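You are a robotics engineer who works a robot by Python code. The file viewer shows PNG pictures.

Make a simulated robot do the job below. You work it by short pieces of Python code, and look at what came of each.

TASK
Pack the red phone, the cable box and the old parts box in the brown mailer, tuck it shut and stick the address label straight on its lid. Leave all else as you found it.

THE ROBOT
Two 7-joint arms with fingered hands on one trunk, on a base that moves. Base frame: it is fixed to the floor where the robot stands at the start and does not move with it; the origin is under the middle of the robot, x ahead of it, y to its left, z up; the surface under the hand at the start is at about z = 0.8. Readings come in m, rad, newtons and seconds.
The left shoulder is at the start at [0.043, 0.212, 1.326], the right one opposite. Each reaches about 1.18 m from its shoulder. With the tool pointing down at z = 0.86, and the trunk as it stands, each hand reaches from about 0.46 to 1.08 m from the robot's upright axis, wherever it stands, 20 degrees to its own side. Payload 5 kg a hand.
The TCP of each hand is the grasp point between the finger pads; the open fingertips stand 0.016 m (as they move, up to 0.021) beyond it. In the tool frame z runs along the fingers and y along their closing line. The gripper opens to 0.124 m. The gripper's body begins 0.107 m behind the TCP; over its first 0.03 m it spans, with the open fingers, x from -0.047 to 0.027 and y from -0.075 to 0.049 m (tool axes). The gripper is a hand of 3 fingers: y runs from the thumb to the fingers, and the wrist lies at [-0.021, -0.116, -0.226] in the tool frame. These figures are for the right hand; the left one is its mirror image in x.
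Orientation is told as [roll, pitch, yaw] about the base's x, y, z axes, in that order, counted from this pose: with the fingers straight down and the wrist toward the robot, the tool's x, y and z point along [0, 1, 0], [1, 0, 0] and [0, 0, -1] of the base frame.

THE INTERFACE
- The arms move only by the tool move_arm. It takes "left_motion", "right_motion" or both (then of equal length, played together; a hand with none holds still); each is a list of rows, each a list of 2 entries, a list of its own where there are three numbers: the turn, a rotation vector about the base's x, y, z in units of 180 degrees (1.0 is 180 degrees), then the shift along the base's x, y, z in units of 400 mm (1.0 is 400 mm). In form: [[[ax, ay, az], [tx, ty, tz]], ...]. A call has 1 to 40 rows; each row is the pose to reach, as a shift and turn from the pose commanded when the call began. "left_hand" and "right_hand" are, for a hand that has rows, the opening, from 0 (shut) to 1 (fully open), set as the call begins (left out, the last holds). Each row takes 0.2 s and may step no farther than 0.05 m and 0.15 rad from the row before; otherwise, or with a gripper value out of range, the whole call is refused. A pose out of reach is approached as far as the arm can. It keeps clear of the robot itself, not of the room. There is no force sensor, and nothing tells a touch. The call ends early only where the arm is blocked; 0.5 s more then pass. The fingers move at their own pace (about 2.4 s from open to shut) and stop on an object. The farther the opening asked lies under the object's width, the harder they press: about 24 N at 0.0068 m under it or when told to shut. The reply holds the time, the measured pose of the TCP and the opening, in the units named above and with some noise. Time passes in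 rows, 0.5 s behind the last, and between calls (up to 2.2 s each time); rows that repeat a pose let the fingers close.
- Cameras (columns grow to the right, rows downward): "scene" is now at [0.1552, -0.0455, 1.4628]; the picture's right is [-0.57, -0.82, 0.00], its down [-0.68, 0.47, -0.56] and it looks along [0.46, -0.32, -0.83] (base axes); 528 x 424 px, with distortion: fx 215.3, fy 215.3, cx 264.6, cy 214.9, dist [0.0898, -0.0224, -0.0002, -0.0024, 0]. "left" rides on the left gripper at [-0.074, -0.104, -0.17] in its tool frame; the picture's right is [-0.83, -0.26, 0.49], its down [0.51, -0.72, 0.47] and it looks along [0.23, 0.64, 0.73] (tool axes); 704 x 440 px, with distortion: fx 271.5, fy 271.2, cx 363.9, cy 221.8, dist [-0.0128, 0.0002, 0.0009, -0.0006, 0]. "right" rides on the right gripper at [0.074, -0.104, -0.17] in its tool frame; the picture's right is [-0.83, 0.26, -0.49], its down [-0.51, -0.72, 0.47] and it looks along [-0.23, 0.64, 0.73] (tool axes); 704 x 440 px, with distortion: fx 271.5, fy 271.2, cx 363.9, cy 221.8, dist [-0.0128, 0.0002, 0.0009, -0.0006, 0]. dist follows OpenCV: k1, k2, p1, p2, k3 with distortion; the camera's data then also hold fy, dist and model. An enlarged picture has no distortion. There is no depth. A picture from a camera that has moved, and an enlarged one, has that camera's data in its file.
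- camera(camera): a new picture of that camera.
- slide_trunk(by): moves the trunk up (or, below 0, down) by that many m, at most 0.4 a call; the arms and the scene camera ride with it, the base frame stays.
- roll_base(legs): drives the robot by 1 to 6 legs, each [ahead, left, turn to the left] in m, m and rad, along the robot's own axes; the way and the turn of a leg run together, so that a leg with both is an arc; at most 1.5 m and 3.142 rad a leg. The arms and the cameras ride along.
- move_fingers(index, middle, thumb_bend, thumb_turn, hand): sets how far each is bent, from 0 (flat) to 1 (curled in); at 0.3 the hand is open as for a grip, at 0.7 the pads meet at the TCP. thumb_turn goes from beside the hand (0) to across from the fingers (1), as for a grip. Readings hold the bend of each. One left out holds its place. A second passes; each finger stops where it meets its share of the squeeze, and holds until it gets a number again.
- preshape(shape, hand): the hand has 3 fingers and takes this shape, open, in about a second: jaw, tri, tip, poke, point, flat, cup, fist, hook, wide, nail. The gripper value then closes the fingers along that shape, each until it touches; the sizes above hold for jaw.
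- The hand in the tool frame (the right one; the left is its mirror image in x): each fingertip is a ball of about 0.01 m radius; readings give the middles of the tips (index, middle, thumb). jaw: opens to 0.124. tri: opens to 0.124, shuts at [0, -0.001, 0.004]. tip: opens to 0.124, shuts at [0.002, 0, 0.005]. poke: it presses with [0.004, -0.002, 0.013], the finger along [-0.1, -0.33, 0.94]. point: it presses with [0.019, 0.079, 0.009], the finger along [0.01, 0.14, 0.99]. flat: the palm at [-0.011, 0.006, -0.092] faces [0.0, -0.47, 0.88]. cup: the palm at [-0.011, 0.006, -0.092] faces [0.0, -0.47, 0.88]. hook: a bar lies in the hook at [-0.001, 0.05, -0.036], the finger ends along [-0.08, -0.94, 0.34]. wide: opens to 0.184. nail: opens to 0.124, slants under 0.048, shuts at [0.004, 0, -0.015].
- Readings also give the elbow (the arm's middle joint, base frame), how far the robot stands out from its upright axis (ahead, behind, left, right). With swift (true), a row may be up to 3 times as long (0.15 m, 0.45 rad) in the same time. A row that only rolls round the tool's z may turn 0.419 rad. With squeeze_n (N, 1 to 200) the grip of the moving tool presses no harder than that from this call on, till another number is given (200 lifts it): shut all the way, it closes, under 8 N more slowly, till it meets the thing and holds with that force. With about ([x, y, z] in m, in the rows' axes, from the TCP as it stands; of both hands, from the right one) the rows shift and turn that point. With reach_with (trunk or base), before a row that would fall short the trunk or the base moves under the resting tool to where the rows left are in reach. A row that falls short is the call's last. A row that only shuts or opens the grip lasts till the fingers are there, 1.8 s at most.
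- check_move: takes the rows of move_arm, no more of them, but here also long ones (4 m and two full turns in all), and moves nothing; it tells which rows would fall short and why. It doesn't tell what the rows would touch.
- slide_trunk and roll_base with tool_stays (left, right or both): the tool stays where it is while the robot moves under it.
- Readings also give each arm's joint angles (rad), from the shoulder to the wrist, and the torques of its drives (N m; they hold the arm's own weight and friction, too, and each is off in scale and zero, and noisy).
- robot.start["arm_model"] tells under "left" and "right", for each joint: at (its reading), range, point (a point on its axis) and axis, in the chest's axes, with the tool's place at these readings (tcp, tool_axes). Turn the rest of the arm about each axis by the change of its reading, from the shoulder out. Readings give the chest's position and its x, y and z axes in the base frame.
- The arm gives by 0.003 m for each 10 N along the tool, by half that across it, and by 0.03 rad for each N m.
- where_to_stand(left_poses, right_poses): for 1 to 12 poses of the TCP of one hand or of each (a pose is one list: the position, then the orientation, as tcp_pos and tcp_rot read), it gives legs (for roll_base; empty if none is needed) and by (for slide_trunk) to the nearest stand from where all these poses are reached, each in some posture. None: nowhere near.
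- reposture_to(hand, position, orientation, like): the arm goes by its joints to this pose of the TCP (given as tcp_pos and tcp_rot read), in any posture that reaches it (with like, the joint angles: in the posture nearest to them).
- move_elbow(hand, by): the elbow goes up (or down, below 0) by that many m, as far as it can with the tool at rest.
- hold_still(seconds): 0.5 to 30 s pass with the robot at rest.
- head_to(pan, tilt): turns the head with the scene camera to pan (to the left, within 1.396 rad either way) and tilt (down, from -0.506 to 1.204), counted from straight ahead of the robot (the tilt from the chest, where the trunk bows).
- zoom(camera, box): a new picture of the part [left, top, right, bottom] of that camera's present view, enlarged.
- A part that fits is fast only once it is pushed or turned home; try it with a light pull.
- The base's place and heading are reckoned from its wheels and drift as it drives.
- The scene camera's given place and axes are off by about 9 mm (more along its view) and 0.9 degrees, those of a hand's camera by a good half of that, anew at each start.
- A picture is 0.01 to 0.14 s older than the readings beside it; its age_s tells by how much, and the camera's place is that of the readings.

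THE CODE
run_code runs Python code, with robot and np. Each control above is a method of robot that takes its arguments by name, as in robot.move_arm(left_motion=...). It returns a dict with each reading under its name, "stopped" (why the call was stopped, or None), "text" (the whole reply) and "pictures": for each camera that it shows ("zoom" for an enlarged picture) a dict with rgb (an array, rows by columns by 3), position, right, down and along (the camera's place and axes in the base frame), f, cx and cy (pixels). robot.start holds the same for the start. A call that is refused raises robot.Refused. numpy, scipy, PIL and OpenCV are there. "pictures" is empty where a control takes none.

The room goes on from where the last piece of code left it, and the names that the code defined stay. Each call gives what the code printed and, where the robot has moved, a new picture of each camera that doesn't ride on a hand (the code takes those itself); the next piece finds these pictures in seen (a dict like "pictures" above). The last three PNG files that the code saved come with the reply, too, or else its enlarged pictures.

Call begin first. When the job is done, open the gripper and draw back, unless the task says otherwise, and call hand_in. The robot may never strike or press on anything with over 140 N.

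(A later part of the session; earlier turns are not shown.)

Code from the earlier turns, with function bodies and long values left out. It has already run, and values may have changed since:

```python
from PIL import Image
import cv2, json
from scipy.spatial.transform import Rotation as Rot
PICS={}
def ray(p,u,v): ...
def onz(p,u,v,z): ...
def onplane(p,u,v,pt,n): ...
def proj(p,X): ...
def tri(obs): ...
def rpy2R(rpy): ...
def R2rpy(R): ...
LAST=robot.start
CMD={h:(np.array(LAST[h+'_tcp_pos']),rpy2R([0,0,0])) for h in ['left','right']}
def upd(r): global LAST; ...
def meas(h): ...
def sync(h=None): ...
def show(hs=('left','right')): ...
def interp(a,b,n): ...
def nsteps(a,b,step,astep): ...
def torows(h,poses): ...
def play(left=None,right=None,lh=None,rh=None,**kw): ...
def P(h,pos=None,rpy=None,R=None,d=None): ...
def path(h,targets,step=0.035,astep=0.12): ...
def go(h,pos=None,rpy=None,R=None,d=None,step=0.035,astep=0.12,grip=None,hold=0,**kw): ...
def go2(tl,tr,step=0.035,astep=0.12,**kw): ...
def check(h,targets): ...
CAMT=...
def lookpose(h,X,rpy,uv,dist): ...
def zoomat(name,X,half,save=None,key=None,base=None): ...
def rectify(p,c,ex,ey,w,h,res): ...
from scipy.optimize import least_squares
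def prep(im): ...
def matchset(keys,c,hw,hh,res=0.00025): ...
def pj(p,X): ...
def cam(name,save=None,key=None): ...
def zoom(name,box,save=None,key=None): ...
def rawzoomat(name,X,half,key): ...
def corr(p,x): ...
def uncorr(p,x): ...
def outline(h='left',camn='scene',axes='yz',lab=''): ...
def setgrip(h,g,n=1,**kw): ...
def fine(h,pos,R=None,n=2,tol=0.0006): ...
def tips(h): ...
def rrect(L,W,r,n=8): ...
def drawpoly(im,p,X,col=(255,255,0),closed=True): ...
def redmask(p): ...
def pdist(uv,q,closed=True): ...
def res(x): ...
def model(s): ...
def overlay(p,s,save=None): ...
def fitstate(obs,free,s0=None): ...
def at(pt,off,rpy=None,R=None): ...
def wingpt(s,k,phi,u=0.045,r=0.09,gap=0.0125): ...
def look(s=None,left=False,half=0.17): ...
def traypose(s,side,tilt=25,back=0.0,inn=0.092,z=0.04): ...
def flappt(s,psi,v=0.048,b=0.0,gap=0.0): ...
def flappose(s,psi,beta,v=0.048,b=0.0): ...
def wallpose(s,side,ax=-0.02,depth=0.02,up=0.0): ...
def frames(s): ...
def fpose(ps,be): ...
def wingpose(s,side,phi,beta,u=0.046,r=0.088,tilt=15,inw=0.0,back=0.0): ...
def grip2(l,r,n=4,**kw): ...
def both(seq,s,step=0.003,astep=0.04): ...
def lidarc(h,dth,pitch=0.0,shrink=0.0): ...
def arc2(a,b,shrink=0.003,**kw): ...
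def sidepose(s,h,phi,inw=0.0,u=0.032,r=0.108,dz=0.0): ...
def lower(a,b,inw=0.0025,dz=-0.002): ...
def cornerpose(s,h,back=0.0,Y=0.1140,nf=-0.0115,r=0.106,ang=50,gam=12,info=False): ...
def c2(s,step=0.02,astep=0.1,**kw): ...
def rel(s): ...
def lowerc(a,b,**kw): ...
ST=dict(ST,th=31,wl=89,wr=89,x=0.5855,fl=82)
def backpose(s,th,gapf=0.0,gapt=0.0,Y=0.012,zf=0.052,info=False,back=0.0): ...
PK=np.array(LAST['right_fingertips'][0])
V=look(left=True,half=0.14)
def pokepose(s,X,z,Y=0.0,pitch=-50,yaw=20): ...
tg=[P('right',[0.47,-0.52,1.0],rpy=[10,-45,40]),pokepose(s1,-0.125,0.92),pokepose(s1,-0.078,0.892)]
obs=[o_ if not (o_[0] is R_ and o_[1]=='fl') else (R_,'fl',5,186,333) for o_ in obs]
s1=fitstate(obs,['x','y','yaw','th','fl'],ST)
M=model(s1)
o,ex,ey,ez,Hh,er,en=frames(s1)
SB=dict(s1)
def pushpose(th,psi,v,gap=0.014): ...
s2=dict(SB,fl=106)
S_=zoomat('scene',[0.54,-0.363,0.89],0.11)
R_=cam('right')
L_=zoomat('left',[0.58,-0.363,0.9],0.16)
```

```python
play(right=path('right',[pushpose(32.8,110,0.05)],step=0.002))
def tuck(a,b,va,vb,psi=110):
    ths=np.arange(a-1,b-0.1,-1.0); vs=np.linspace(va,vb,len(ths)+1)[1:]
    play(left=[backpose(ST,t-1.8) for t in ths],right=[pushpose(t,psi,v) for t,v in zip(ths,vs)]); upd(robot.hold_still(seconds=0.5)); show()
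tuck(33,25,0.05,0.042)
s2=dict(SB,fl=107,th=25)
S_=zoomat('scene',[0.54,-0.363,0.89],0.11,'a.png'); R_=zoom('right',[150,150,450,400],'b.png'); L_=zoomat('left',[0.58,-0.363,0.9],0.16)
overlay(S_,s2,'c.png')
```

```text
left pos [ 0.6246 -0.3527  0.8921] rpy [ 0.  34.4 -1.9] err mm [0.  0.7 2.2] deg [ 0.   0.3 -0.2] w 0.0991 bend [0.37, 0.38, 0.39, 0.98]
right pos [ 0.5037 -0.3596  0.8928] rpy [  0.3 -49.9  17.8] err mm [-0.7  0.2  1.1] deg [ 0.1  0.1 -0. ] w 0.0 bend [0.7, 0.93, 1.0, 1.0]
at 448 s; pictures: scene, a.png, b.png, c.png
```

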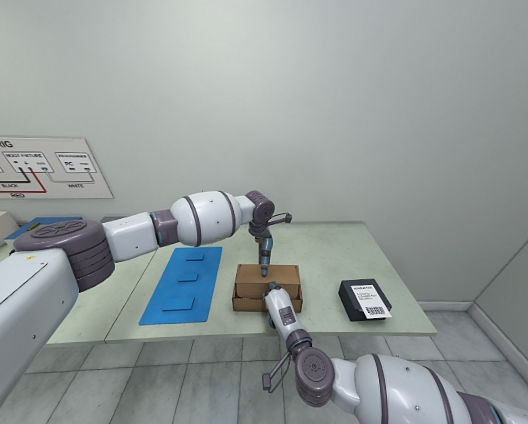

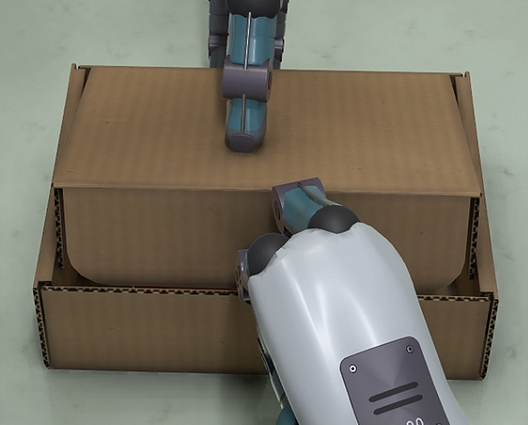

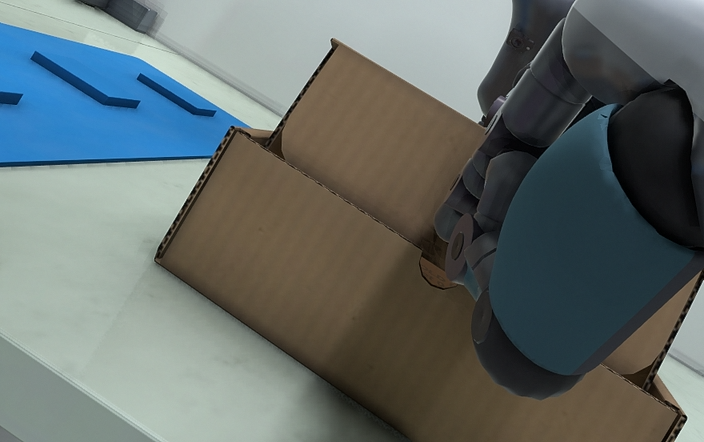

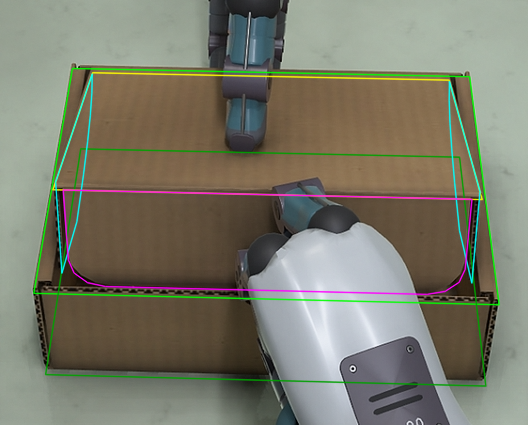

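```python
tuck(25,19,0.042,0.027,psi=109)
go('right',d=[-0.012,0,0.003],step=0.003); go('right',d=[-0.03,-0.005,0.012],step=0.015,hold=2)
S_=zoomat('scene',[0.54,-0.363,0.89],0.11,'a.png'); R_=zoom('right',[150,150,450,400],'b.png'); show()
```

```text
left pos [ 0.6212 -0.3517  0.8861] rpy [ 0.1 29.5 -1.6] err mm [-0.2  1.6  0.5] deg [0.1 0.5 0.1] w 0.0996 bend [0.37, 0.38, 0.39, 0.98]
right pos [ 0.5015 -0.3597  0.8912] rpy [  0.3 -49.9  17.8] err mm [-0.8 -0.  -0.1] deg [ 0.1  0.1 -0. ] w 0.0 bend [0.7, 0.93, 1.0, 1.0]
left pos [ 0.6217 -0.3514  0.8868] rpy [ 0.2 29.3 -1.7] err mm [0.3 1.9 1.2] deg [ 0.2  0.4 -0. ] w 0.1011 bend [0.37, 0.38, 0.38, 0.98]
right pos [ 0.4595 -0.365   0.9064] rpy [  0.3 -50.   17.8] err mm [-0.8 -0.3  0.1] deg [ 0.2  0.  -0. ] w 0.0 bend [0.71, 0.93, 1.0, 1.0]
at 453 s; pictures: scene, a.png, b.png
```

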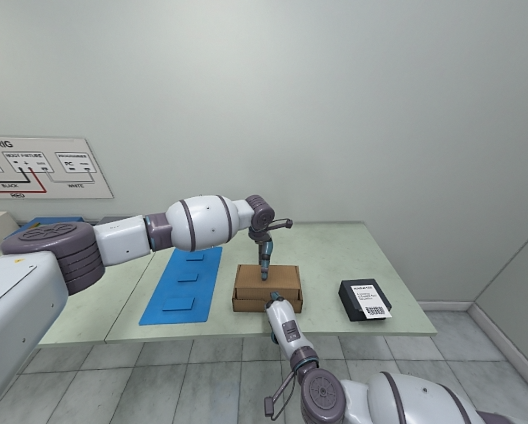

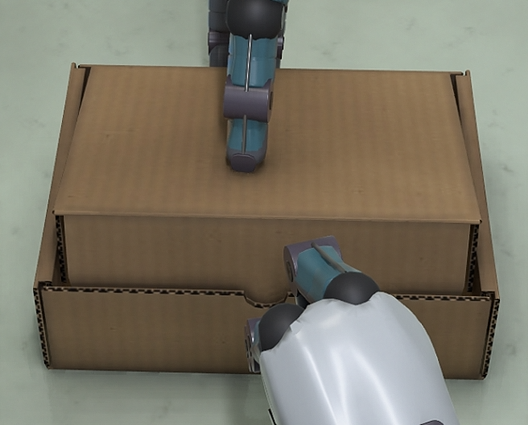

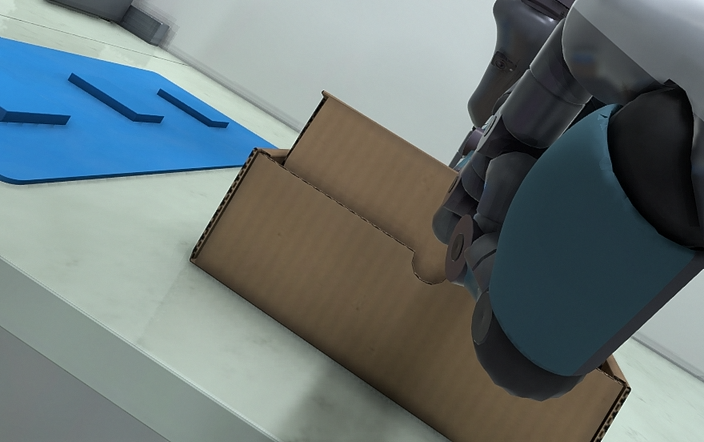

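```python
play(left=[backpose(ST,t,gapf=0.002) for t in np.arange(16,3.9,-1.0)]); upd(robot.hold_still(seconds=0.5)); show(['left']); print(tips('left')[2])
for t in [2,0.5,-1,-2.2]:
    play(left=[backpose(ST,t,gapf=0.002)]*2); show(['left']); print(t,tips('left')[2])
    if meas('left')[0][2]-CMD['left'][0][2]>0.005: break
S_=zoomat('scene',[0.56,-0.363,0.87],0.11,'a.png'); R_=zoom('right',[150,150,450,400],'b.png'); L_=zoomat('left',[0.58,-0.363,0.87],0.14,'c.png')
```

```text
left pos [ 0.6159 -0.3544  0.8765] rpy [-0.2 17.6 -1.5] err mm [-1.7 -1.3  1.6] deg [-0.2  0.3  0.3] w 0.0994 bend [0.37, 0.38, 0.39, 0.98]
[ 0.5573 -0.353   0.8917]
left pos [ 0.6171 -0.3528  0.875 ] rpy [-0.1 16.  -1.5] err mm [0.1 0.3 1.9] deg [-0.1  0.4  0.2] w 0.101 bend [0.37, 0.38, 0.38, 0.98]
2 [ 0.5567 -0.3511  0.8898]
left pos [ 0.617  -0.352   0.8745] rpy [-0.1 14.6 -1.7] err mm [0.5 1.1 2.7] deg [-0.1  0.3  0.1] w 0.1014 bend [0.37, 0.38, 0.37, 0.98]
0.5 [ 0.556  -0.3505  0.886 ]
left pos [ 0.6166 -0.3515  0.8721] rpy [-0.1 13.2 -1.5] err mm [0.6 1.6 1.6] deg [-0.   0.2  0.3] w 0.1037 bend [0.37, 0.38, 0.36, 0.98]
-1 [ 0.5578 -0.3499  0.8822]
left pos [ 0.617  -0.3521  0.8723] rpy [ 0.1 12.1 -1.4] err mm [1.3 1.  2.9] deg [0.1 0.2 0.3] w 0.1014 bend [0.37, 0.38, 0.37, 0.98]
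-2.2 [ 0.5571 -0.3514  0.8814]
at 460 s; pictures: scene, a.png, b.png, c.png
```

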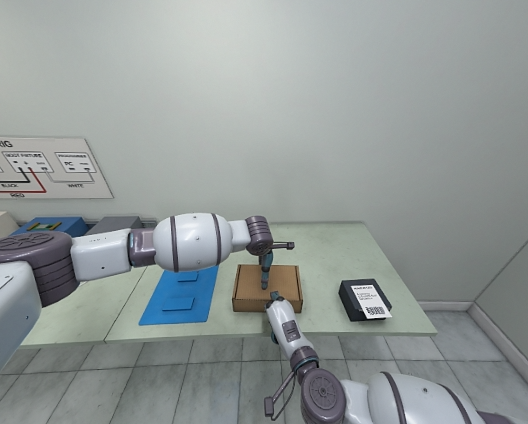

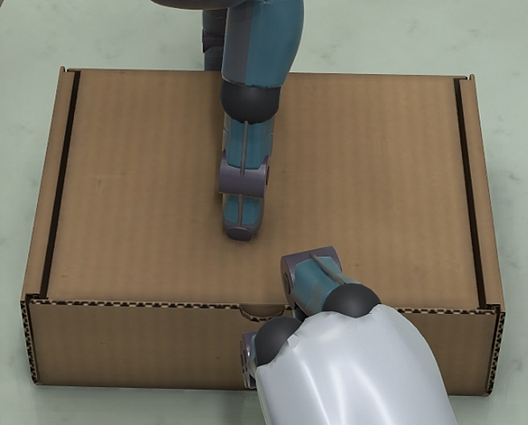

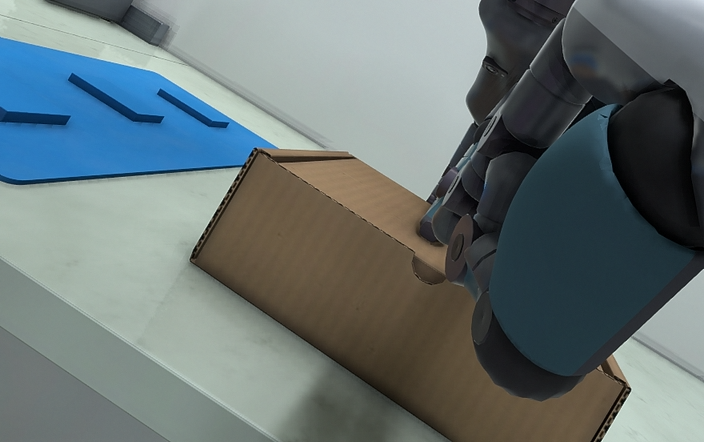

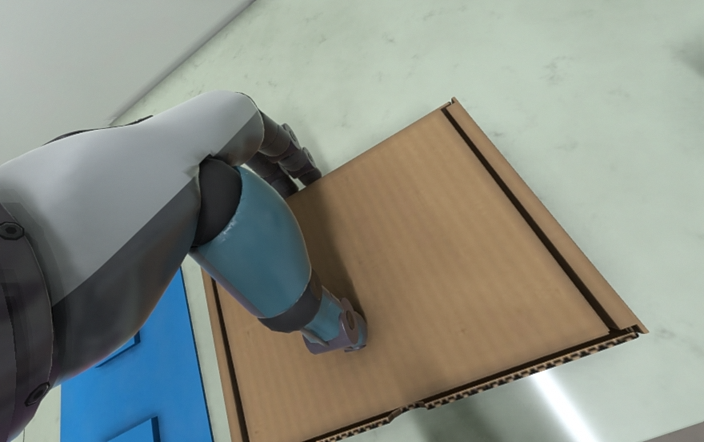

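```python
play(left=[backpose(ST,-3.5,gapf=0.002)]*3); show(['left']); print(tips('left')[2])
go('left',d=[0.004,0,0.012],step=0.004); go('left',d=[0.01,0,0.06],step=0.015); go('left',[0.58,-0.15,1.02],rpy=[0,0,0])
upd(robot.hold_still(seconds=3))
S_=zoomat('scene',[0.56,-0.363,0.87],0.11,'a.png'); R_=zoom('right',[150,150,450,400],'b.png'); L_=zoomat('left',[0.58,-0.363,0.87],0.14,'c.png')
```

```text
left pos [ 0.6171 -0.3525  0.8719] rpy [ 0.1 11.  -1.9] err mm [1.7 0.6 3.6] deg [ 0.1  0.3 -0.2] w 0.1005 bend [0.37, 0.38, 0.38, 0.98]
[ 0.5564 -0.3501  0.881 ]
at 468 s; pictures: scene, a.png, b.png, c.png
```

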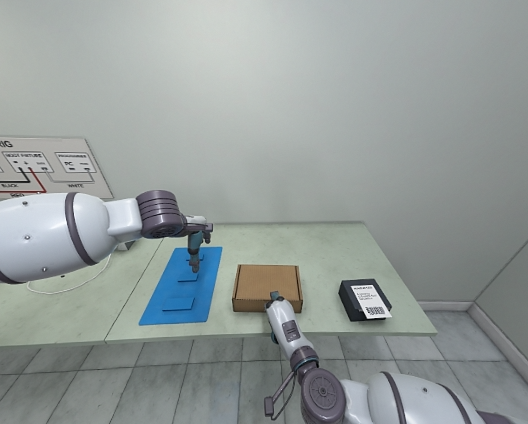

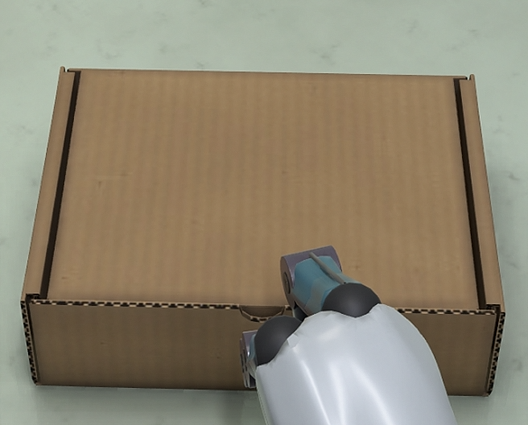

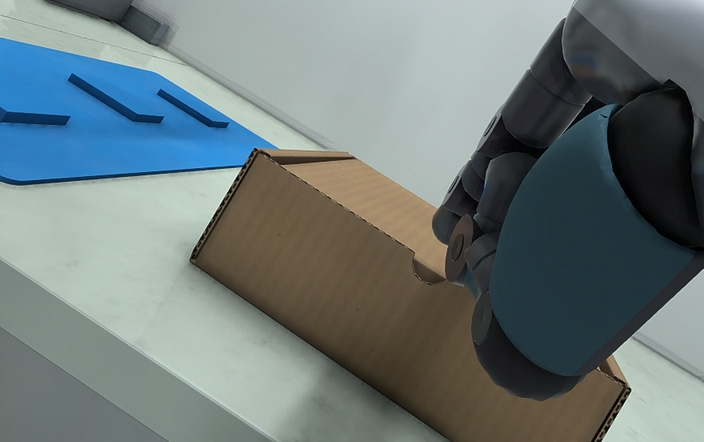

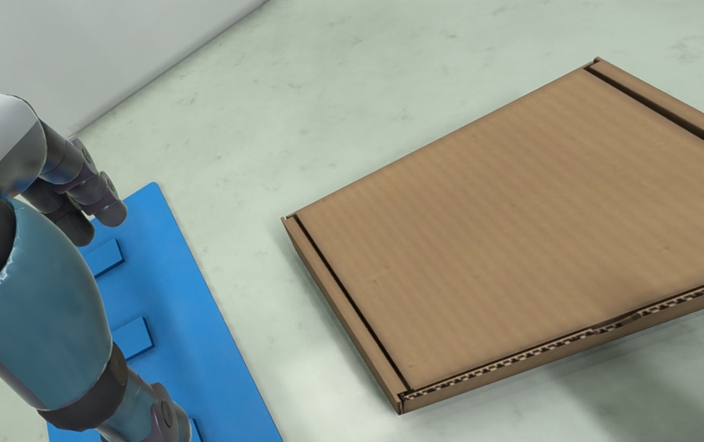

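```python
go('right',d=[0,-0.08,0.10]); go('right',[0.50,-0.56,1.08],rpy=[0,-25,10])
z=zoomat('scene',[0.503,-0.69,0.875],0.10,key='Slab')
def labelfit(p,c,ex=(0,-1,0),ey=(-1,0,0),thr=None,n=800,res=0.00025):
    im,_=rectify(p,c,ex,ey,n,n,res); g=im.min(2)
    t=thr or (np.percentile(g,90)*0.8)
    m=(g>t).astype(np.uint8); m=cv2.morphologyEx(m,cv2.MORPH_OPEN,np.ones((9,9),np.uint8))
    cs,_=cv2.findContours(m,cv2.RETR_EXTERNAL,cv2.CHAIN_APPROX_NONE); cc=max(cs,key=cv2.contourArea)
    rect=cv2.minAreaRect(cc); bx=cv2.boxPoints(rect); im=im.copy(); cv2.polylines(im,[bx.astype(np.int32)],True,(255,0,0),1)
    W=np.array([np.array(c)+(u-n/2)*res*np.array(ex)+(v-n/2)*res*np.array(ey) for u,v in bx])
    return W,im,rect
ims=[]
for k in ['Slab','CRl4','CRl5']:
    W,im,rect=labelfit(PICS[k],[0.503,-0.695,0.8752]); print(k,W.mean(0),np.array(rect[1])*0.25,rect[2]); ims.append(cv2.resize(im,(480,480)))
Image.fromarray(np.hstack(ims)).save('a.png')
for nm_,R in [('fingers on top',rpy2R(np.radians([0,-90,4.6]))),('thumb on top',rpy2R(np.radians([0,-90,4.6]))@Rot.from_euler('z',180,degrees=True).as_matrix())]:
    Rp=Rot.from_euler('y',15,degrees=True).as_matrix()@R
    r=robot.where_to_stand(right_poses=[[0.458,-0.697,0.875]+list(R2rpy(R)),[0.35,-0.70,0.89]+list(R2rpy(R)),[0.54,-0.363,0.9]+list(R2rpy(Rp))]); print(nm_,r['text'])
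```

```text
Slab [ 0.5589 -0.7002  0.8752] [ 88.25 189.  ] 90.0
CRl4 [ 0.5055 -0.6884  0.8752] [114.2926  86.5949] 85.01891326904297
CRl5 [ 0.5056 -0.6905  0.8752] [114.654  103.7532] 84.9150390625
solution.py:74: UserWarning: Gimbal lock detected. Setting third angle to zero since it is not possible to uniquely determine all angles.
fingers on top legs: []
by: 0.0
thumb on top legs: []
by: 0.0
at 471 s; pictures: scene, a.png
```

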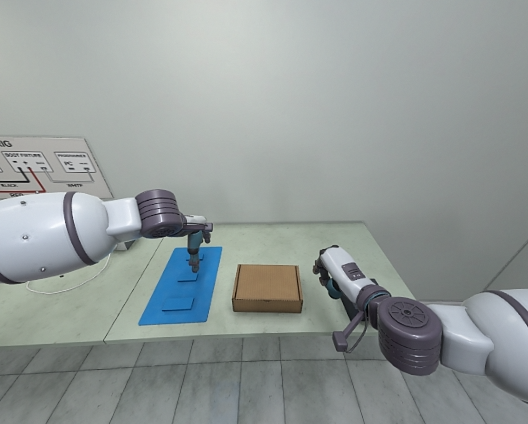

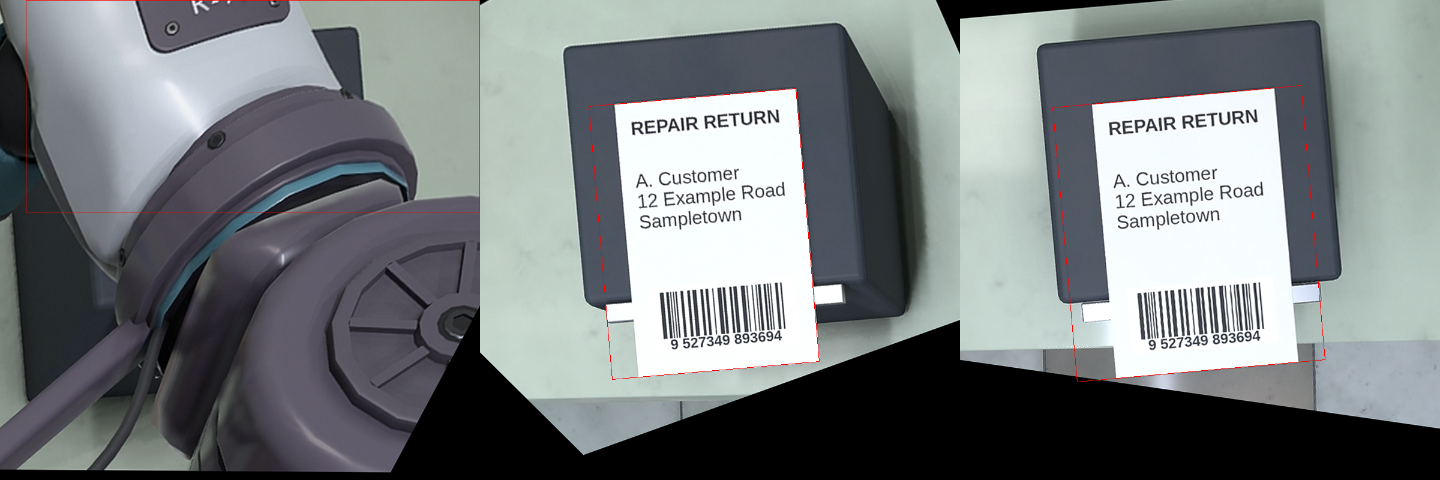

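```python
AM=robot.start['arm_model']
def fk(h,q,chest=None):
    m=AM[h]; Rm=np.eye(3); t=np.zeros(3); pts=[]
    for a,p,ax,qi in zip(m['at'],m['point'],m['axis'],q):
        p=np.array(p); pts.append(Rm@p+t); Q=Rot.from_rotvec(np.array(ax)/np.linalg.norm(ax)*(qi-a)).as_matrix()
        t=Rm@(p-Q@p)+t; Rm=Rm@Q
    cp,cA=chest or (np.array(LAST['chest position']),np.array(LAST['chest axes']).T)
    return cp+cA@(Rm@np.array(m['tcp'])+t), cA@Rm@np.array(m['tool_axes']).T, [cp+cA@p for p in pts]
p,R,pts=fk('right',LAST['right_joint angles']); print(p,meas('right')[0],np.abs(R-meas('right')[1]).max(),pts[3],LAST['right_elbow'])
def ik(h,pose,q0,w=0.02,chest=None):
    rg=np.array(AM[h]['range']); mid=rg.mean(1); half=(rg[:,1]-rg[:,0])/2
    def f(q):
        p,R,_=fk(h,q,chest); return np.concatenate([(p-pose[0])*10,Rot.from_matrix(R@pose[1].T).as_rotvec()*2,w*((q-mid)/half)**3])
    s=least_squares(f,np.clip(q0,rg[:,0]+1e-3,rg[:,1]-1e-3),bounds=(rg[:,0],rg[:,1]))
    return s.x,np.linalg.norm(s.fun[:6]),np.min(np.minimum(s.x-rg[:,0],rg[:,1]-s.x))
RZ180=Rot.from_euler('z',180,degrees=True).as_matrix()
rng=np.random.default_rng(0)
for nm_,R in [('fingers on top',rpy2R(np.radians([0,-90,5]))),('thumb on top',rpy2R(np.radians([0,-90,5]))@RZ180)]:
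    print(nm_); seen_=[]
    for k in range(25):
        rg=np.array(AM['right']['range']); q,e,mg=ik('right',(np.array([0.455,-0.698,0.875]),R),rng.uniform(rg[:,0],rg[:,1]))
        if e<0.01 and not any(np.abs(q-s_).max()<0.3 for s_ in seen_):
            seen_.append(q); Rp=Rot.from_euler('y',15,degrees=True).as_matrix()@Rot.from_euler('z',-7,degrees=True).as_matrix()@R
            q1,e1,m1=ik('right',(np.array([0.40,-0.70,0.90]),R),q); q2,e2,m2=ik('right',(np.array([0.535,-0.363,0.9]),Rp),q1)
            print(q.round(2),round(mg,2),'elbow',fk('right',q)[2][3].round(2),'| pull',round(e1,3),round(m1,2),'| place',q2.round(2),round(e2,3),round(m2,2),fk('right',q2)[2][3].round(2))
print(LAST['right_joint angles'])
```

```text
[ 0.4814 -0.5005  1.0419] [ 0.4804 -0.4991  1.0429] 0.001590169709947492 [ 0.1482 -0.9904  1.2654] [0.1478, -0.9896, 1.2678]
fingers on top
[-0.06  0.52 -0.11  1.72  0.54  0.95 -0.1 ] 0.8 elbow [-0.18 -0.79  0.92] | pull 0.0 0.67 | place [ 0.32  0.32 -0.76  1.85  1.34  0.87 -1.31] 0.0 0.67 [-0.03 -0.69  0.86]
[ 0.13 -0.2   0.61  1.72  2.42 -1.03 -2.27] 0.2 elbow [-0.12 -0.48  0.85] | pull 0.0 0.19 | place [ 0.01 -0.4  -0.06  1.86  2.6  -0.41 -3.  ] 0.053 0.0 [-0.15 -0.37  0.89]
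[ 0.37  1.03 -0.99  1.72 -1.92 -1.44  2.62] 0.39 elbow [-0.02 -0.95  1.05] | pull 0.0 0.43 | place [ 0.47  0.44 -0.97  1.85 -1.65 -1.06  1.8 ] 0.0 0.67 [ 0.03 -0.74  0.88]
thumb on top
[-1.01  2.16  0.23  2.27 -0.45 -1.06 -0.81] 0.14 elbow [ 0.22 -0.95  1.35] | pull 0.0 0.12 | place [-1.15  2.57  0.92  2.18  0.57 -1.01 -1.18] 0.603 0.0 [ 0.36 -0.8   1.34]
[-0.06  0.19  0.25  2.27 -2.71  1.   -0.18] 0.15 elbow [-0.2  -0.66  0.87] | pull 0.0 0.12 | place [ 1.67  0.48 -1.94  2.09 -2.64  1.44  1.88] 0.0 0.22 [ 0.37 -0.75  1.21]
[-1.03  2.12  0.26  2.27  2.7   1.04  2.29] 0.12 elbow [ 0.2  -0.96  1.34] | pull 0.0 0.12 | place [-1.15  2.57  0.62  2.18  2.86  0.91  2.51] 1.152 0.0 [ 0.36 -0.8   1.33]
[ 0.03 -0.08  0.4   2.27  0.46 -1.13  2.66] 0.25 elbow [-0.16 -0.54  0.85] | pull 0.0 0.12 | place [ 0.23 -0.4  -0.22  2.13 -0.4  -1.41  3.  ] 0.287 0.0 [-0.06 -0.37  0.88]
[ 0.98  1.36 -1.52  2.27  2.86  0.85  1.68] 0.0 elbow [ 0.03 -1.02  1.22] | pull 0.0 0.07 | place [ 0.36 -0.12 -0.46  2.09  2.76  1.56  0.35] 0.0 0.1 [-0.   -0.49  0.85]
[ 0.56  1.34 -1.05  2.27 -0.23 -0.82 -1.6 ] 0.25 elbow [-0.01 -1.02  1.19] | pull 0.0 0.12 | place [ 1.46  0.53 -1.7   2.09  0.41 -1.54 -1.45] 0.0 0.43 [ 0.33 -0.77  1.13]
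[1.677, 1.185, -1.881, 2.492, 2.854, 1.082, -1.433]
at 471 s; pictures: none, as the robot has not moved
```

```python
import warnings; warnings.filterwarnings('ignore')
go('right',[0.48,-0.72,1.2],rpy=[0,-40,5])
upd(robot.preshape(shape='jaw',hand='right'))
Rl=rpy2R(np.radians([0,-90,5])); R80=rpy2R(np.radians([0,-75,5]))
q,e,m=ik('right',(np.array([0.48,-0.76,1.17]),R80),[0.3,0.6,-0.3,1.9,0.5,0.6,-0.1]); print(q,e,m)
r=upd(robot.reposture_to(hand='right',position=[0.48,-0.76,1.17],orientation=list(np.radians([0,-75,5])),like=[float(v) for v in q])); sync('right')
print(r['stopped'],LAST['right_joint angles'],LAST['right_elbow']); show()
check('right',[(np.array([0.38,-0.72,1.05]),R80),(np.array([0.38,-0.705,0.877]),Rl),(np.array([0.455,-0.698,0.877]),Rl)])
```

```text
[-0.2598  0.9173  0.3714  2.3306  1.8576  0.3772 -0.9668] 0.0002608786431631438 0.1826715273225883
None [-0.833, 1.365, 0.646, 2.33, 1.845, 0.887, -0.728] [-0.1156, -1.03, 1.2649]
left pos [ 0.5803 -0.1481  1.0201] rpy [ 0.  -0.1  0.1] err mm [0.3 1.9 0.1] deg [ 0.  -0.1  0.1] w 0.1012 bend [0.37, 0.38, 0.38, 0.98]
right pos [ 0.4807 -0.7593  1.1704] rpy [  0.2 -74.9   4.6] err mm [0. 0. 0.] deg [0. 0. 0.] w 0.1163 bend [0.3, 0.3, 0.34, 0.97]
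every row is in reach
right fingertips at the last pose, as now bent (base frame): [[0.457, -0.689, 0.949], [0.46, -0.714, 0.949], [0.456, -0.699, 0.805]]
at 483 s; pictures: scene
```

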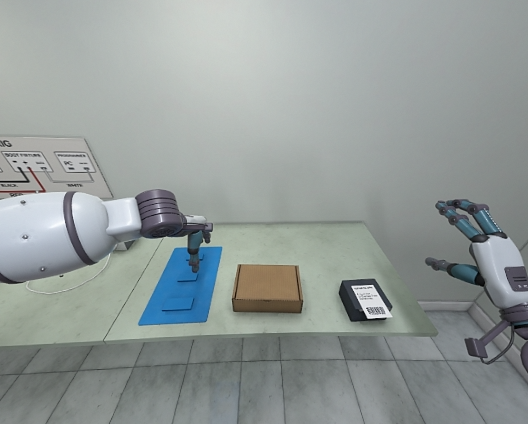

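```python
go('right',[0.38,-0.72,1.05],R=R80,grip=0.24)
go('right',[0.39,-0.7037,0.877],R=Rl,step=0.025,hold=2); show(['right']); print(LAST['right_joint angles'],LAST['right_elbow'],LAST['right_fingertips'])
pl,Rl_=lookpose('left',[0.47,-0.698,0.875],[-62,0,-15],(520,240),0.5); print(pl,pl+Rl_@CAMT['left'][0])
check('left',[(pl,Rl_)])
```

```text
right pos [ 0.3903 -0.7036  0.8762] rpy [-107.2  -89.8  112.2] err mm [ 0.3  0.1 -0.8] deg [-0.2 -0.1  0. ] w 0.0286 bend [0.61, 0.6, 0.61, 1.0]
[-0.07, 0.89, -0.489, 1.784, 0.96, 1.285, -0.414] [-0.1459, -0.9195, 1.0232] [[0.009, 0.0237, 0.0052], [-0.0154, 0.0244, 0.0045], [-0.0002, -0.026, 0.0039]]
[ 0.47   -0.359   0.8607] [ 0.3994 -0.2206  1.0058]
every row is in reach
left fingertips at the last pose, as now bent (base frame): [[0.526, -0.382, 0.868], [0.529, -0.371, 0.847], [0.41, -0.346, 0.86]]
at 489 s; pictures: scene
```

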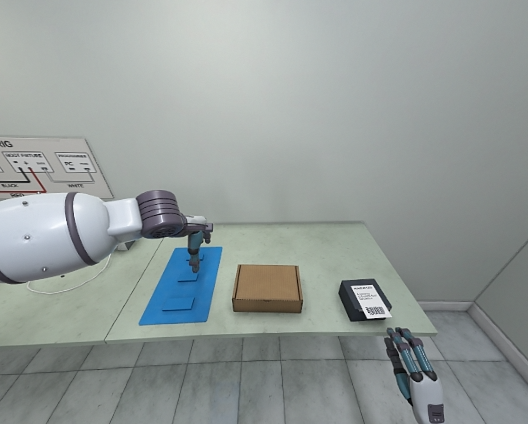

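```python
go('left',[0.50,-0.34,0.955],rpy=[-72,0,-15])
LN=np.array([0.4491,-0.6986,0.8752]); ldir=np.array([np.cos(np.radians(5)),np.sin(np.radians(5)),0]); lside=np.array([-ldir[1],ldir[0],0])
gp=LN+ldir*(0.0105-0.005)+lside*0.002+[0,0,0.0015]
go('right',gp-ldir*0.025,R=Rl,step=0.012,hold=1)
go('right',gp,step=0.005,hold=1); fine('right',gp); show(['right']); print(tips('right'))
zoomat('left',[0.47,-0.698,0.87],0.06,'a.png'); zoomat('scene',[0.48,-0.698,0.875],0.08,'b.png'); zoomat('right',[0.47,-0.698,0.87],0.06,'c.png')
```

```text
right pos [ 0.4545 -0.6958  0.8767] rpy [-84.5 -89.7  89.7] err mm [-0.7 -0.6 -0.3] deg [-0.3  0.   0.2] w 0.0286 bend [0.61, 0.6, 0.61, 1.0]
[[ 0.4589 -0.6863  0.9004]
 [ 0.4604 -0.7106  0.9012]
 [ 0.4584 -0.6958  0.8507]]
at 495 s; pictures: scene, a.png, b.png, c.png
```

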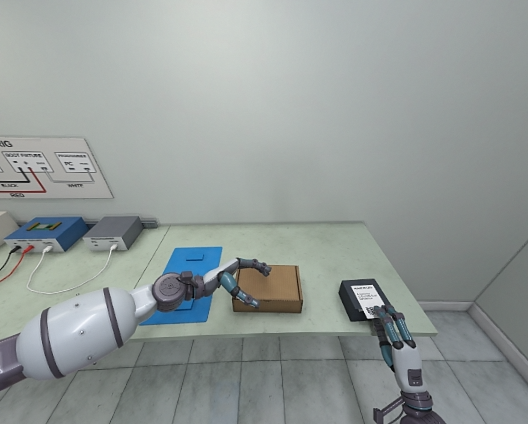

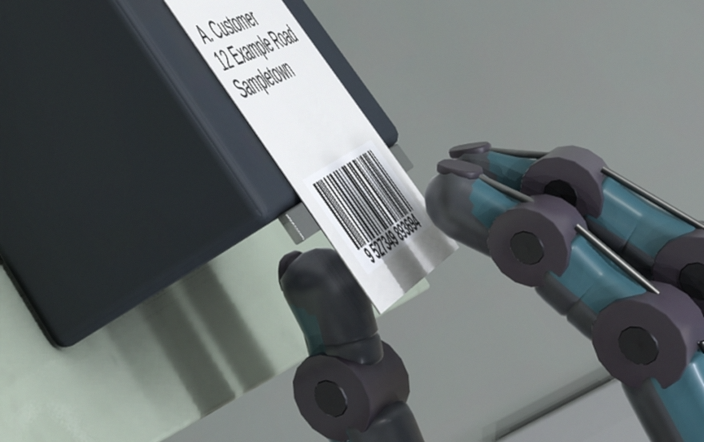

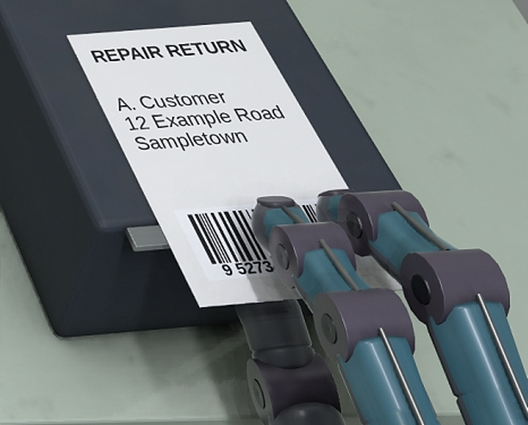

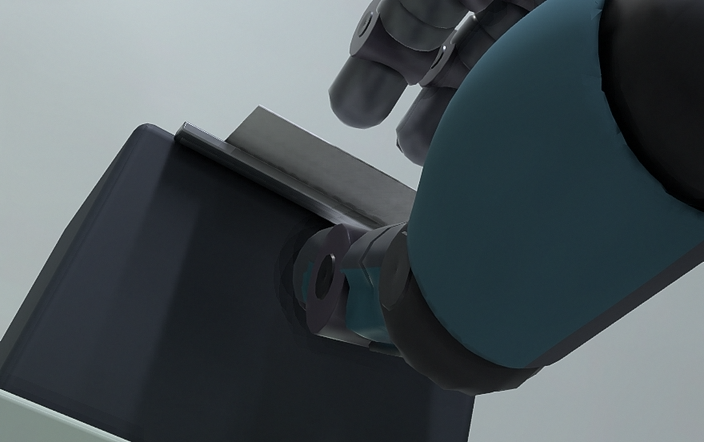

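```python
go('right',d=ldir*0.0015)
setgrip('right',0.08,n=3,squeeze_n=10); print(tips('right'))
setgrip('right',0.0,n=4); upd(robot.hold_still(seconds=0.6)); show(['right']); print(tips('right'),LAST['right_fingertips'])
zoomat('left',[0.49,-0.698,0.87],0.08,'a.png'); zoomat('scene',[0.49,-0.698,0.875],0.09,'b.png'); zoomat('right',[0.47,-0.698,0.87],0.06,'c.png')
```

```text
[[ 0.4589 -0.6877  0.8893]
 [ 0.4616 -0.712   0.8909]
 [ 0.4585 -0.6958  0.8624]]
right pos [ 0.4556 -0.6961  0.8767] rpy [-90.4 -89.8  95.6] err mm [-1.1 -1.1 -0.3] deg [-0.2 -0.   0.2] w 0.0 bend [0.71, 0.71, 0.7, 1.0]
[[ 0.4585 -0.6867  0.8849]
 [ 0.4615 -0.7101  0.8837]
 [ 0.4589 -0.6965  0.8677]] [[0.0091, 0.0082, 0.0037], [-0.0145, 0.007, 0.0046], [-0.0007, -0.009, 0.0032]]
at 499 s; pictures: scene, a.png, b.png, c.png
```

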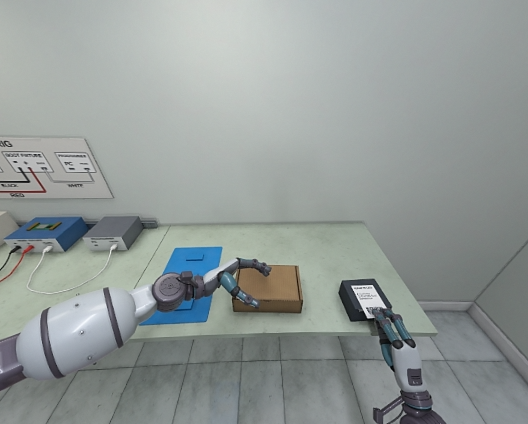

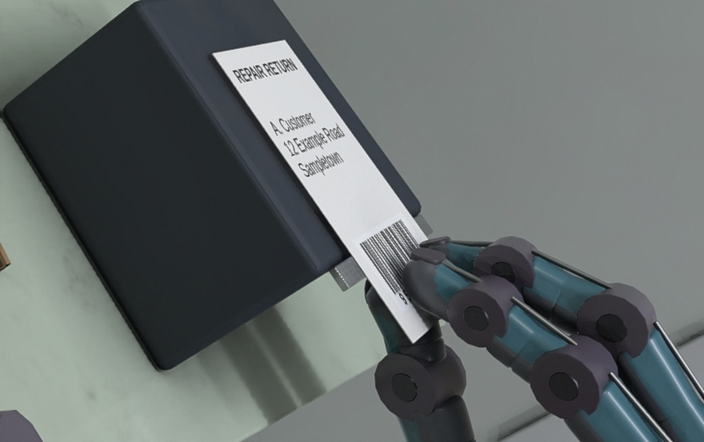

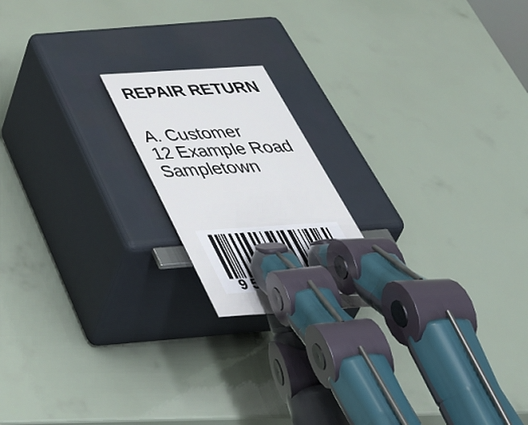

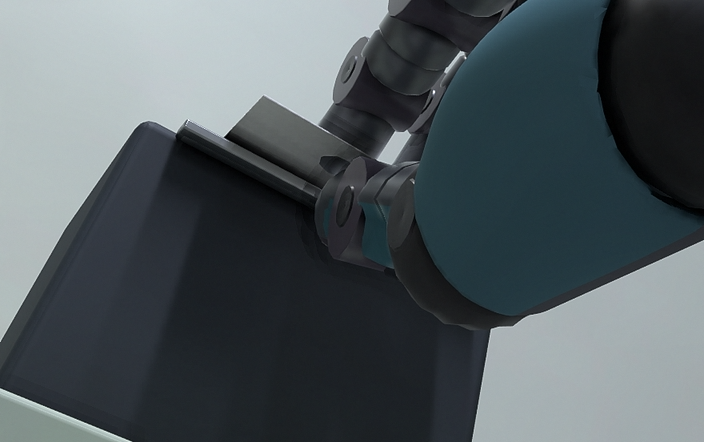

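```python
go('right',d=-ldir*0.015+[0,0,0.003],step=0.002,hold=2); show(['right']); print(LAST['right_fingertips'])
zoomat('left',[0.49,-0.698,0.87],0.08,'a.png'); zoomat('scene',[0.49,-0.698,0.875],0.09,'b.png')
```

```text
right pos [ 0.4414 -0.6965  0.8802] rpy [-83.4 -89.8  88.6] err mm [-0.4 -0.2  0.2] deg [-0.2  0.   0.2] w 0.0 bend [0.71, 0.71, 0.7, 1.0]
[[0.0091, 0.0082, 0.0037], [-0.0146, 0.0069, 0.0031], [-0.0007, -0.009, 0.0032]]
at 501 s; pictures: scene, a.png, b.png
```

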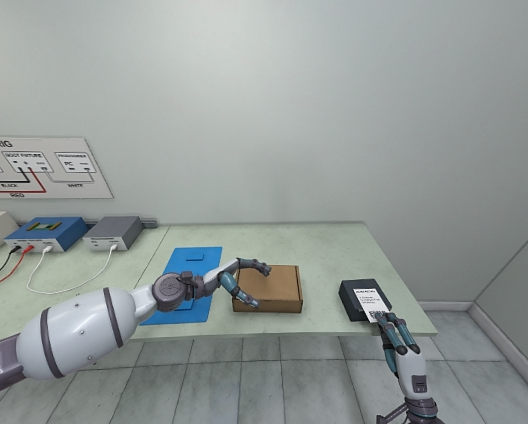

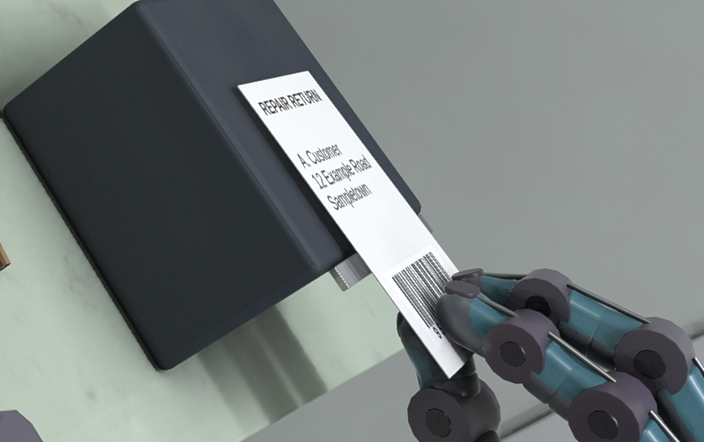

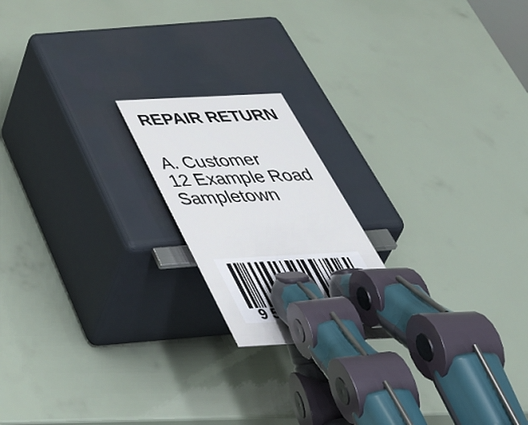

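```python
go('right',d=-ldir*0.02+[0,0,0.012],step=0.004)
go('right',d=[0,0,0.05],step=0.008,hold=2); show(['right']); print(LAST['right_fingertips'])
c=meas('right')[0]+ldir*0.05
L_=zoomat('left',c,0.08,'a.png'); S_=zoomat('scene',c,0.09,'b.png'); R_=zoomat('right',c,0.08,'c.png')
```

```text
right pos [ 0.4215 -0.6973  0.9409] rpy [-65.7 -89.8  70.8] err mm [-0.3  0.8 -1.1] deg [-0.2  0.1  0. ] w 0.0 bend [0.71, 0.71, 0.7, 1.0]
[[0.0091, 0.0082, 0.0037], [-0.0146, 0.0069, 0.0031], [-0.0007, -0.009, 0.0032]]
at 505 s; pictures: scene, a.png, b.png, c.png
```

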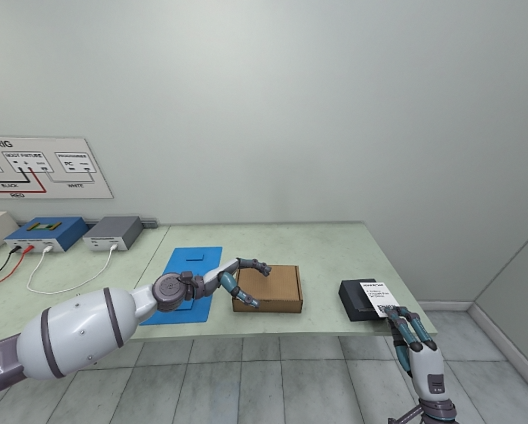

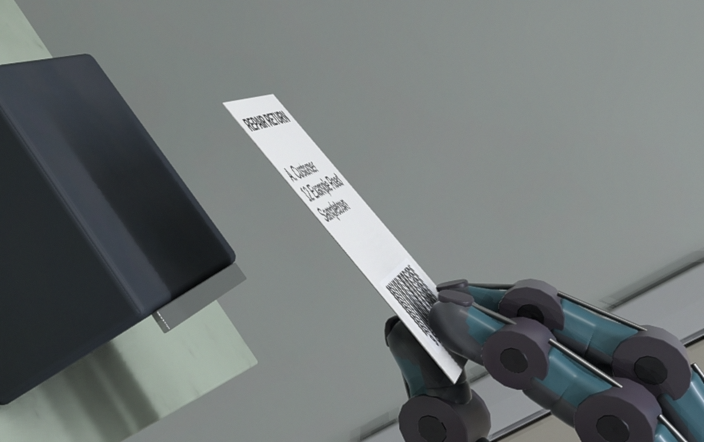

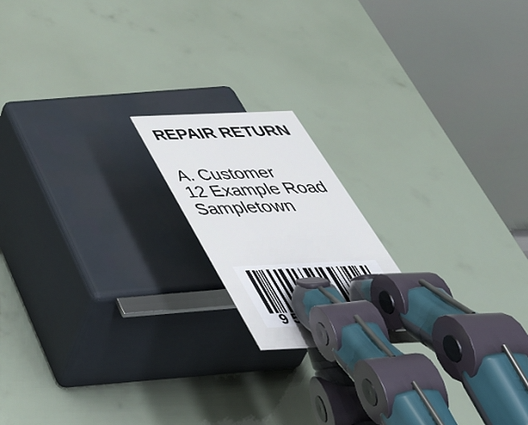

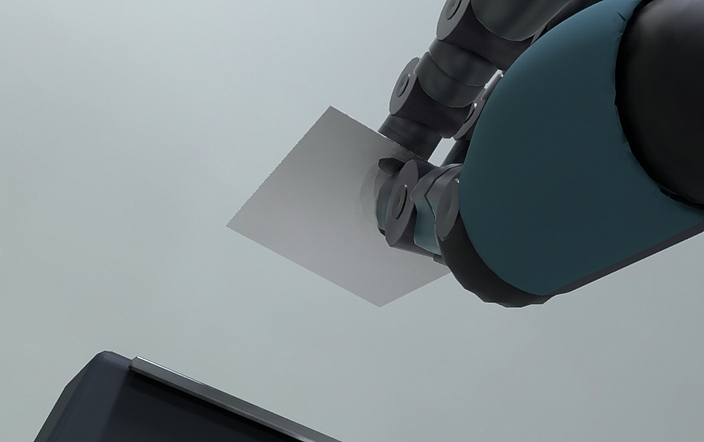

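```python
LAB=np.array([[0.05715,0.0381,0],[0.05715,-0.0381,0],[-0.05715,-0.0381,0],[-0.05715,0.0381,0]]) # TL TR BR BL
def fitlabel(obs,x0):
    def res(x):
        X=LAB@Rot.from_euler('xyz',x[3:]).as_matrix().T+x[:3]
        return np.concatenate([(proj(p,X[i])[0]-[u,v])/p['f']*np.linalg.norm(X[i]-p['position'])*1000 for p,i,u,v in obs])
    s=least_squares(res,x0,x_scale=[1e-3]*3+[1e-2]*3); print('label',s.x[:3],np.degrees(s.x[3:]).round(2),'rms mm',np.sqrt((s.fun**2).mean()).round(2))
    return s.x[:3],Rot.from_euler('xyz',s.x[3:]).as_matrix()
lp,lR=fitlabel([(L_,0,223,102),(L_,1,274,94),(L_,3,456,383),(S_,0,130,116),(S_,1,297,111),(S_,3,260,350),(R_,3,330,106),(R_,0,226,227),(R_,1,380,307)],[0.47,-0.695,0.94,0,0,0.087])
p,R=meas('right'); LinT=(R.T@(lp-p),R.T@lR); print(LinT)
go('left',[0.56,-0.13,0.97],rpy=[-55,0,-10])
S_=zoomat('scene',[0.585,-0.363,0.87],0.11,'a.png','Sbox'); L_=zoomat('left',[0.585,-0.363,0.87],0.12,'b.png','Lbox')
```

```text
label [ 0.4702 -0.6959  0.94  ] [1.7  2.91 3.29] rms mm 0.75
(array([-0.0029, -0.0008,  0.0486]), array([[-0.0304,  0.999 , -0.0338],
       [-0.0497,  0.0323,  0.9982],
       [ 0.9983,  0.0321,  0.0486]]))
at 507 s; pictures: scene, a.png, b.png
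```

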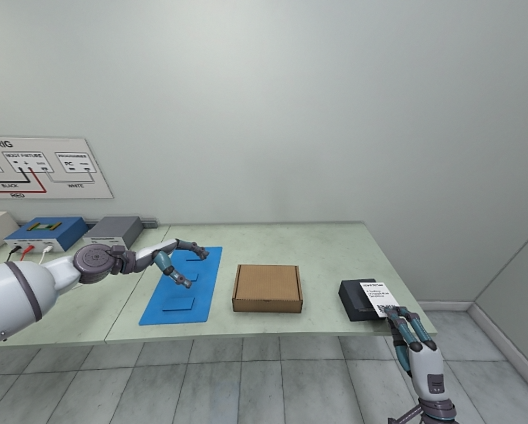

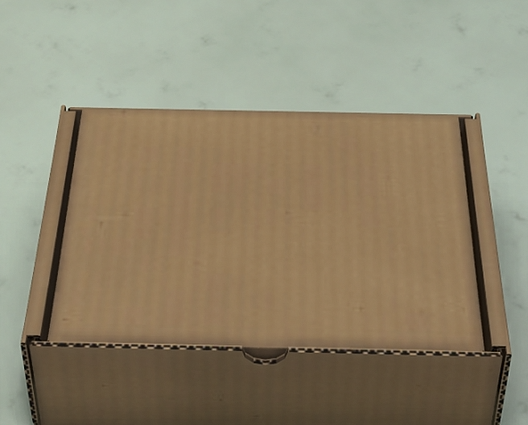

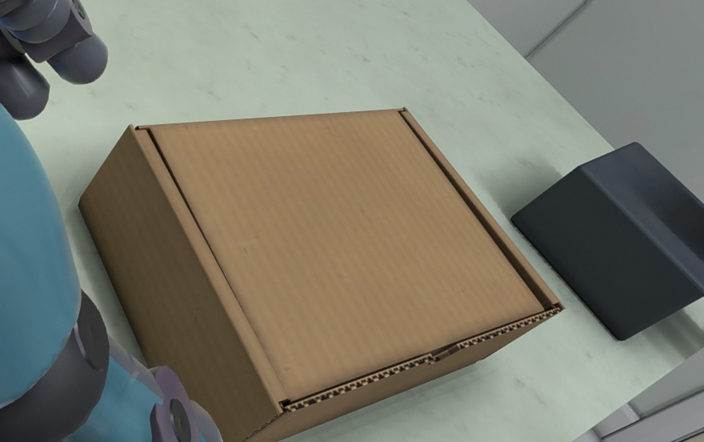

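```python
for n,a,b in [('lid BL',(82,110),(151,128)),('lid BR',(459,117),(398,111)),('lid FL',(48,340),(289,399)),('lid FR',(484,350),(545,309)),('box FL',(21,343),(281,413)),('box FR',(511,355),(564,307)),('box BL',(61,106),(131,126)),('box BR',(480,113),(406,107))]:
    print(n,*tri([(S_,*a),(L_,*b)]))
im,_=rectify(S_,[0.585,-0.363,0.871],[0,-1,0],[-1,0,0],1040,680,0.00025); Image.fromarray(im).save('a.png')
g=im[...,0].astype(float); rows=np.arange(120,560)
def darkline(c0,c1):
    out=[]
    for r in rows:
        seg=g[r,c0:c1]; w=np.clip(90-seg,0,None); out.append(c0+(w*np.arange(len(seg))).sum()/w.sum())
    return np.polyfit(rows,out,1)
a,b=darkline(60,130),darkline(910,980); print(np.degrees(np.arctan(a[0])),np.degrees(np.arctan(b[0])),np.polyval(a,340),np.polyval(b,340))
```

```text
lid BL [ 0.6567 -0.2605  0.875 ] [0.0003 0.0003]
lid BR [ 0.6504 -0.4705  0.8745] [0.0003 0.0003]
lid FL [ 0.5144 -0.2558  0.8706] [0.0002 0.0002]
lid FR [ 0.5074 -0.4653  0.8703] [0. 0.]
box FL [ 0.5099 -0.2438  0.8751] [0.0003 0.0003]
box FR [ 0.5036 -0.4775  0.873 ] [0.0007 0.0007]
box BL [ 0.6592 -0.2486  0.8753] [0.0001 0.0001]
box BR [ 0.6531 -0.4825  0.8745] [0.0002 0.0002]
-1.7251244683569742 -2.1208096618343903 91.0321806874211 946.6625419719602
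at 507 s; pictures: a.png
```

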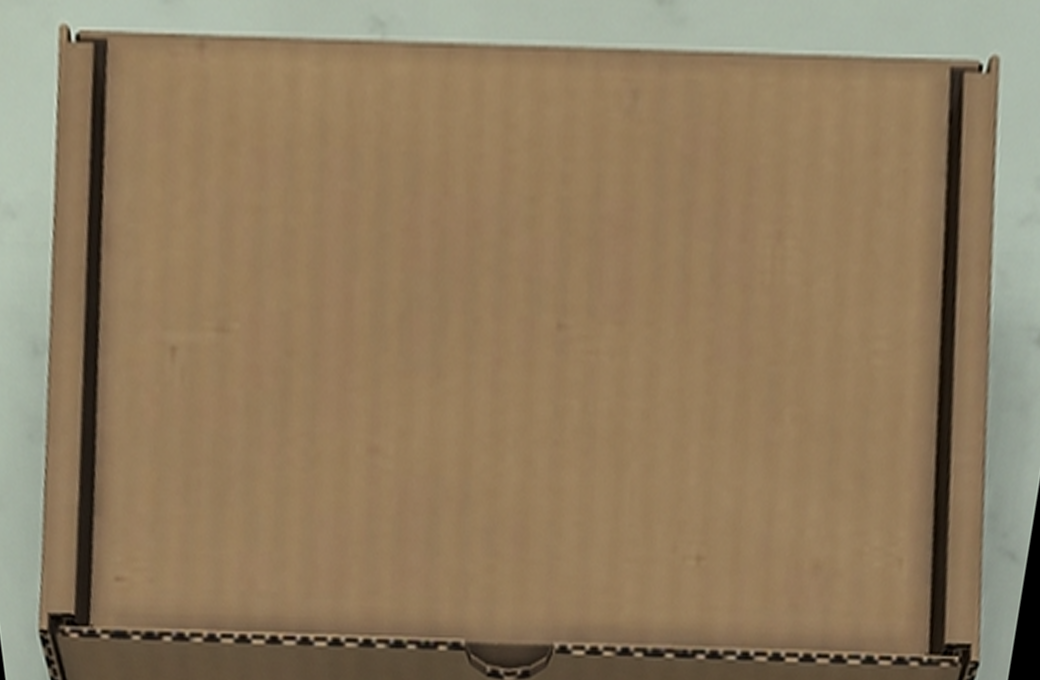

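```python
BX=np.array([0.5842,-0.3631,0.0]); BYAW=np.radians(-1.8); bx=np.array([np.cos(BYAW),np.sin(BYAW),0]); by=np.array([-bx[1],bx[0],0])
def lidz(X): return 0.8700+0.002*X/0.072
def labelpose(tilt,up=0.0,dX=0.0,dY=0.0):
    Rl=Rot.from_euler('xyz',[0,np.radians(tilt),BYAW]).as_matrix()
    far=BX+bx*(0.05715+dX)+by*dY+[0,0,lidz(0.057)+up]; c=far-Rl[:,0]*0.05715
    R=Rl@LinT[1].T; return (c-R@LinT[0],R)
print(labelpose(18)[0]); check('right',[P('right',[0.45,-0.40,0.96]),labelpose(10,0.04),labelpose(18)])
upd(robot.preshape(shape='flat',hand='left'))
play(right=path('right',[P('right',[0.45,-0.42,0.96]),labelpose(12,0.04)],step=0.015,astep=0.05)); play(right=path('right',[labelpose(18,0.010)],step=0.005,astep=0.03)); upd(robot.hold_still(seconds=0.6)); show(['right']); print(LAST['right_fingertips'],LAST['left_fingertips'])
c=BX+[0,0,0.89]
L_=zoomat('left',c,0.09,'a.png'); S_=zoomat('scene',c,0.10,'b.png'); R_=zoomat('right',c,0.09,'c.png')
```

```text
[ 0.5403 -0.3604  0.9027]
every row is in reach
right fingertips at the last pose, as now bent (base frame): [[0.545, -0.352, 0.909], [0.545, -0.376, 0.908], [0.54, -0.361, 0.893]]
right pos [ 0.5411 -0.3604  0.9126] rpy [ -4.9 -75.1   5.3] err mm [ 0.8 -0.  -0.1] deg [ 0.1 -0.3  0.2] w 0.0 bend [0.7, 0.71, 0.7, 1.0]
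[[0.008, 0.0088, 0.0041], [-0.016, 0.0074, 0.0036], [-0.0001, -0.009, 0.0031]] [[-0.0157, 0.119, -0.0298], [0.0155, 0.1303, -0.0237], [-0.0506, 0.0685, -0.0582]]
at 515 s; pictures: scene, a.png, b.png, c.png
```

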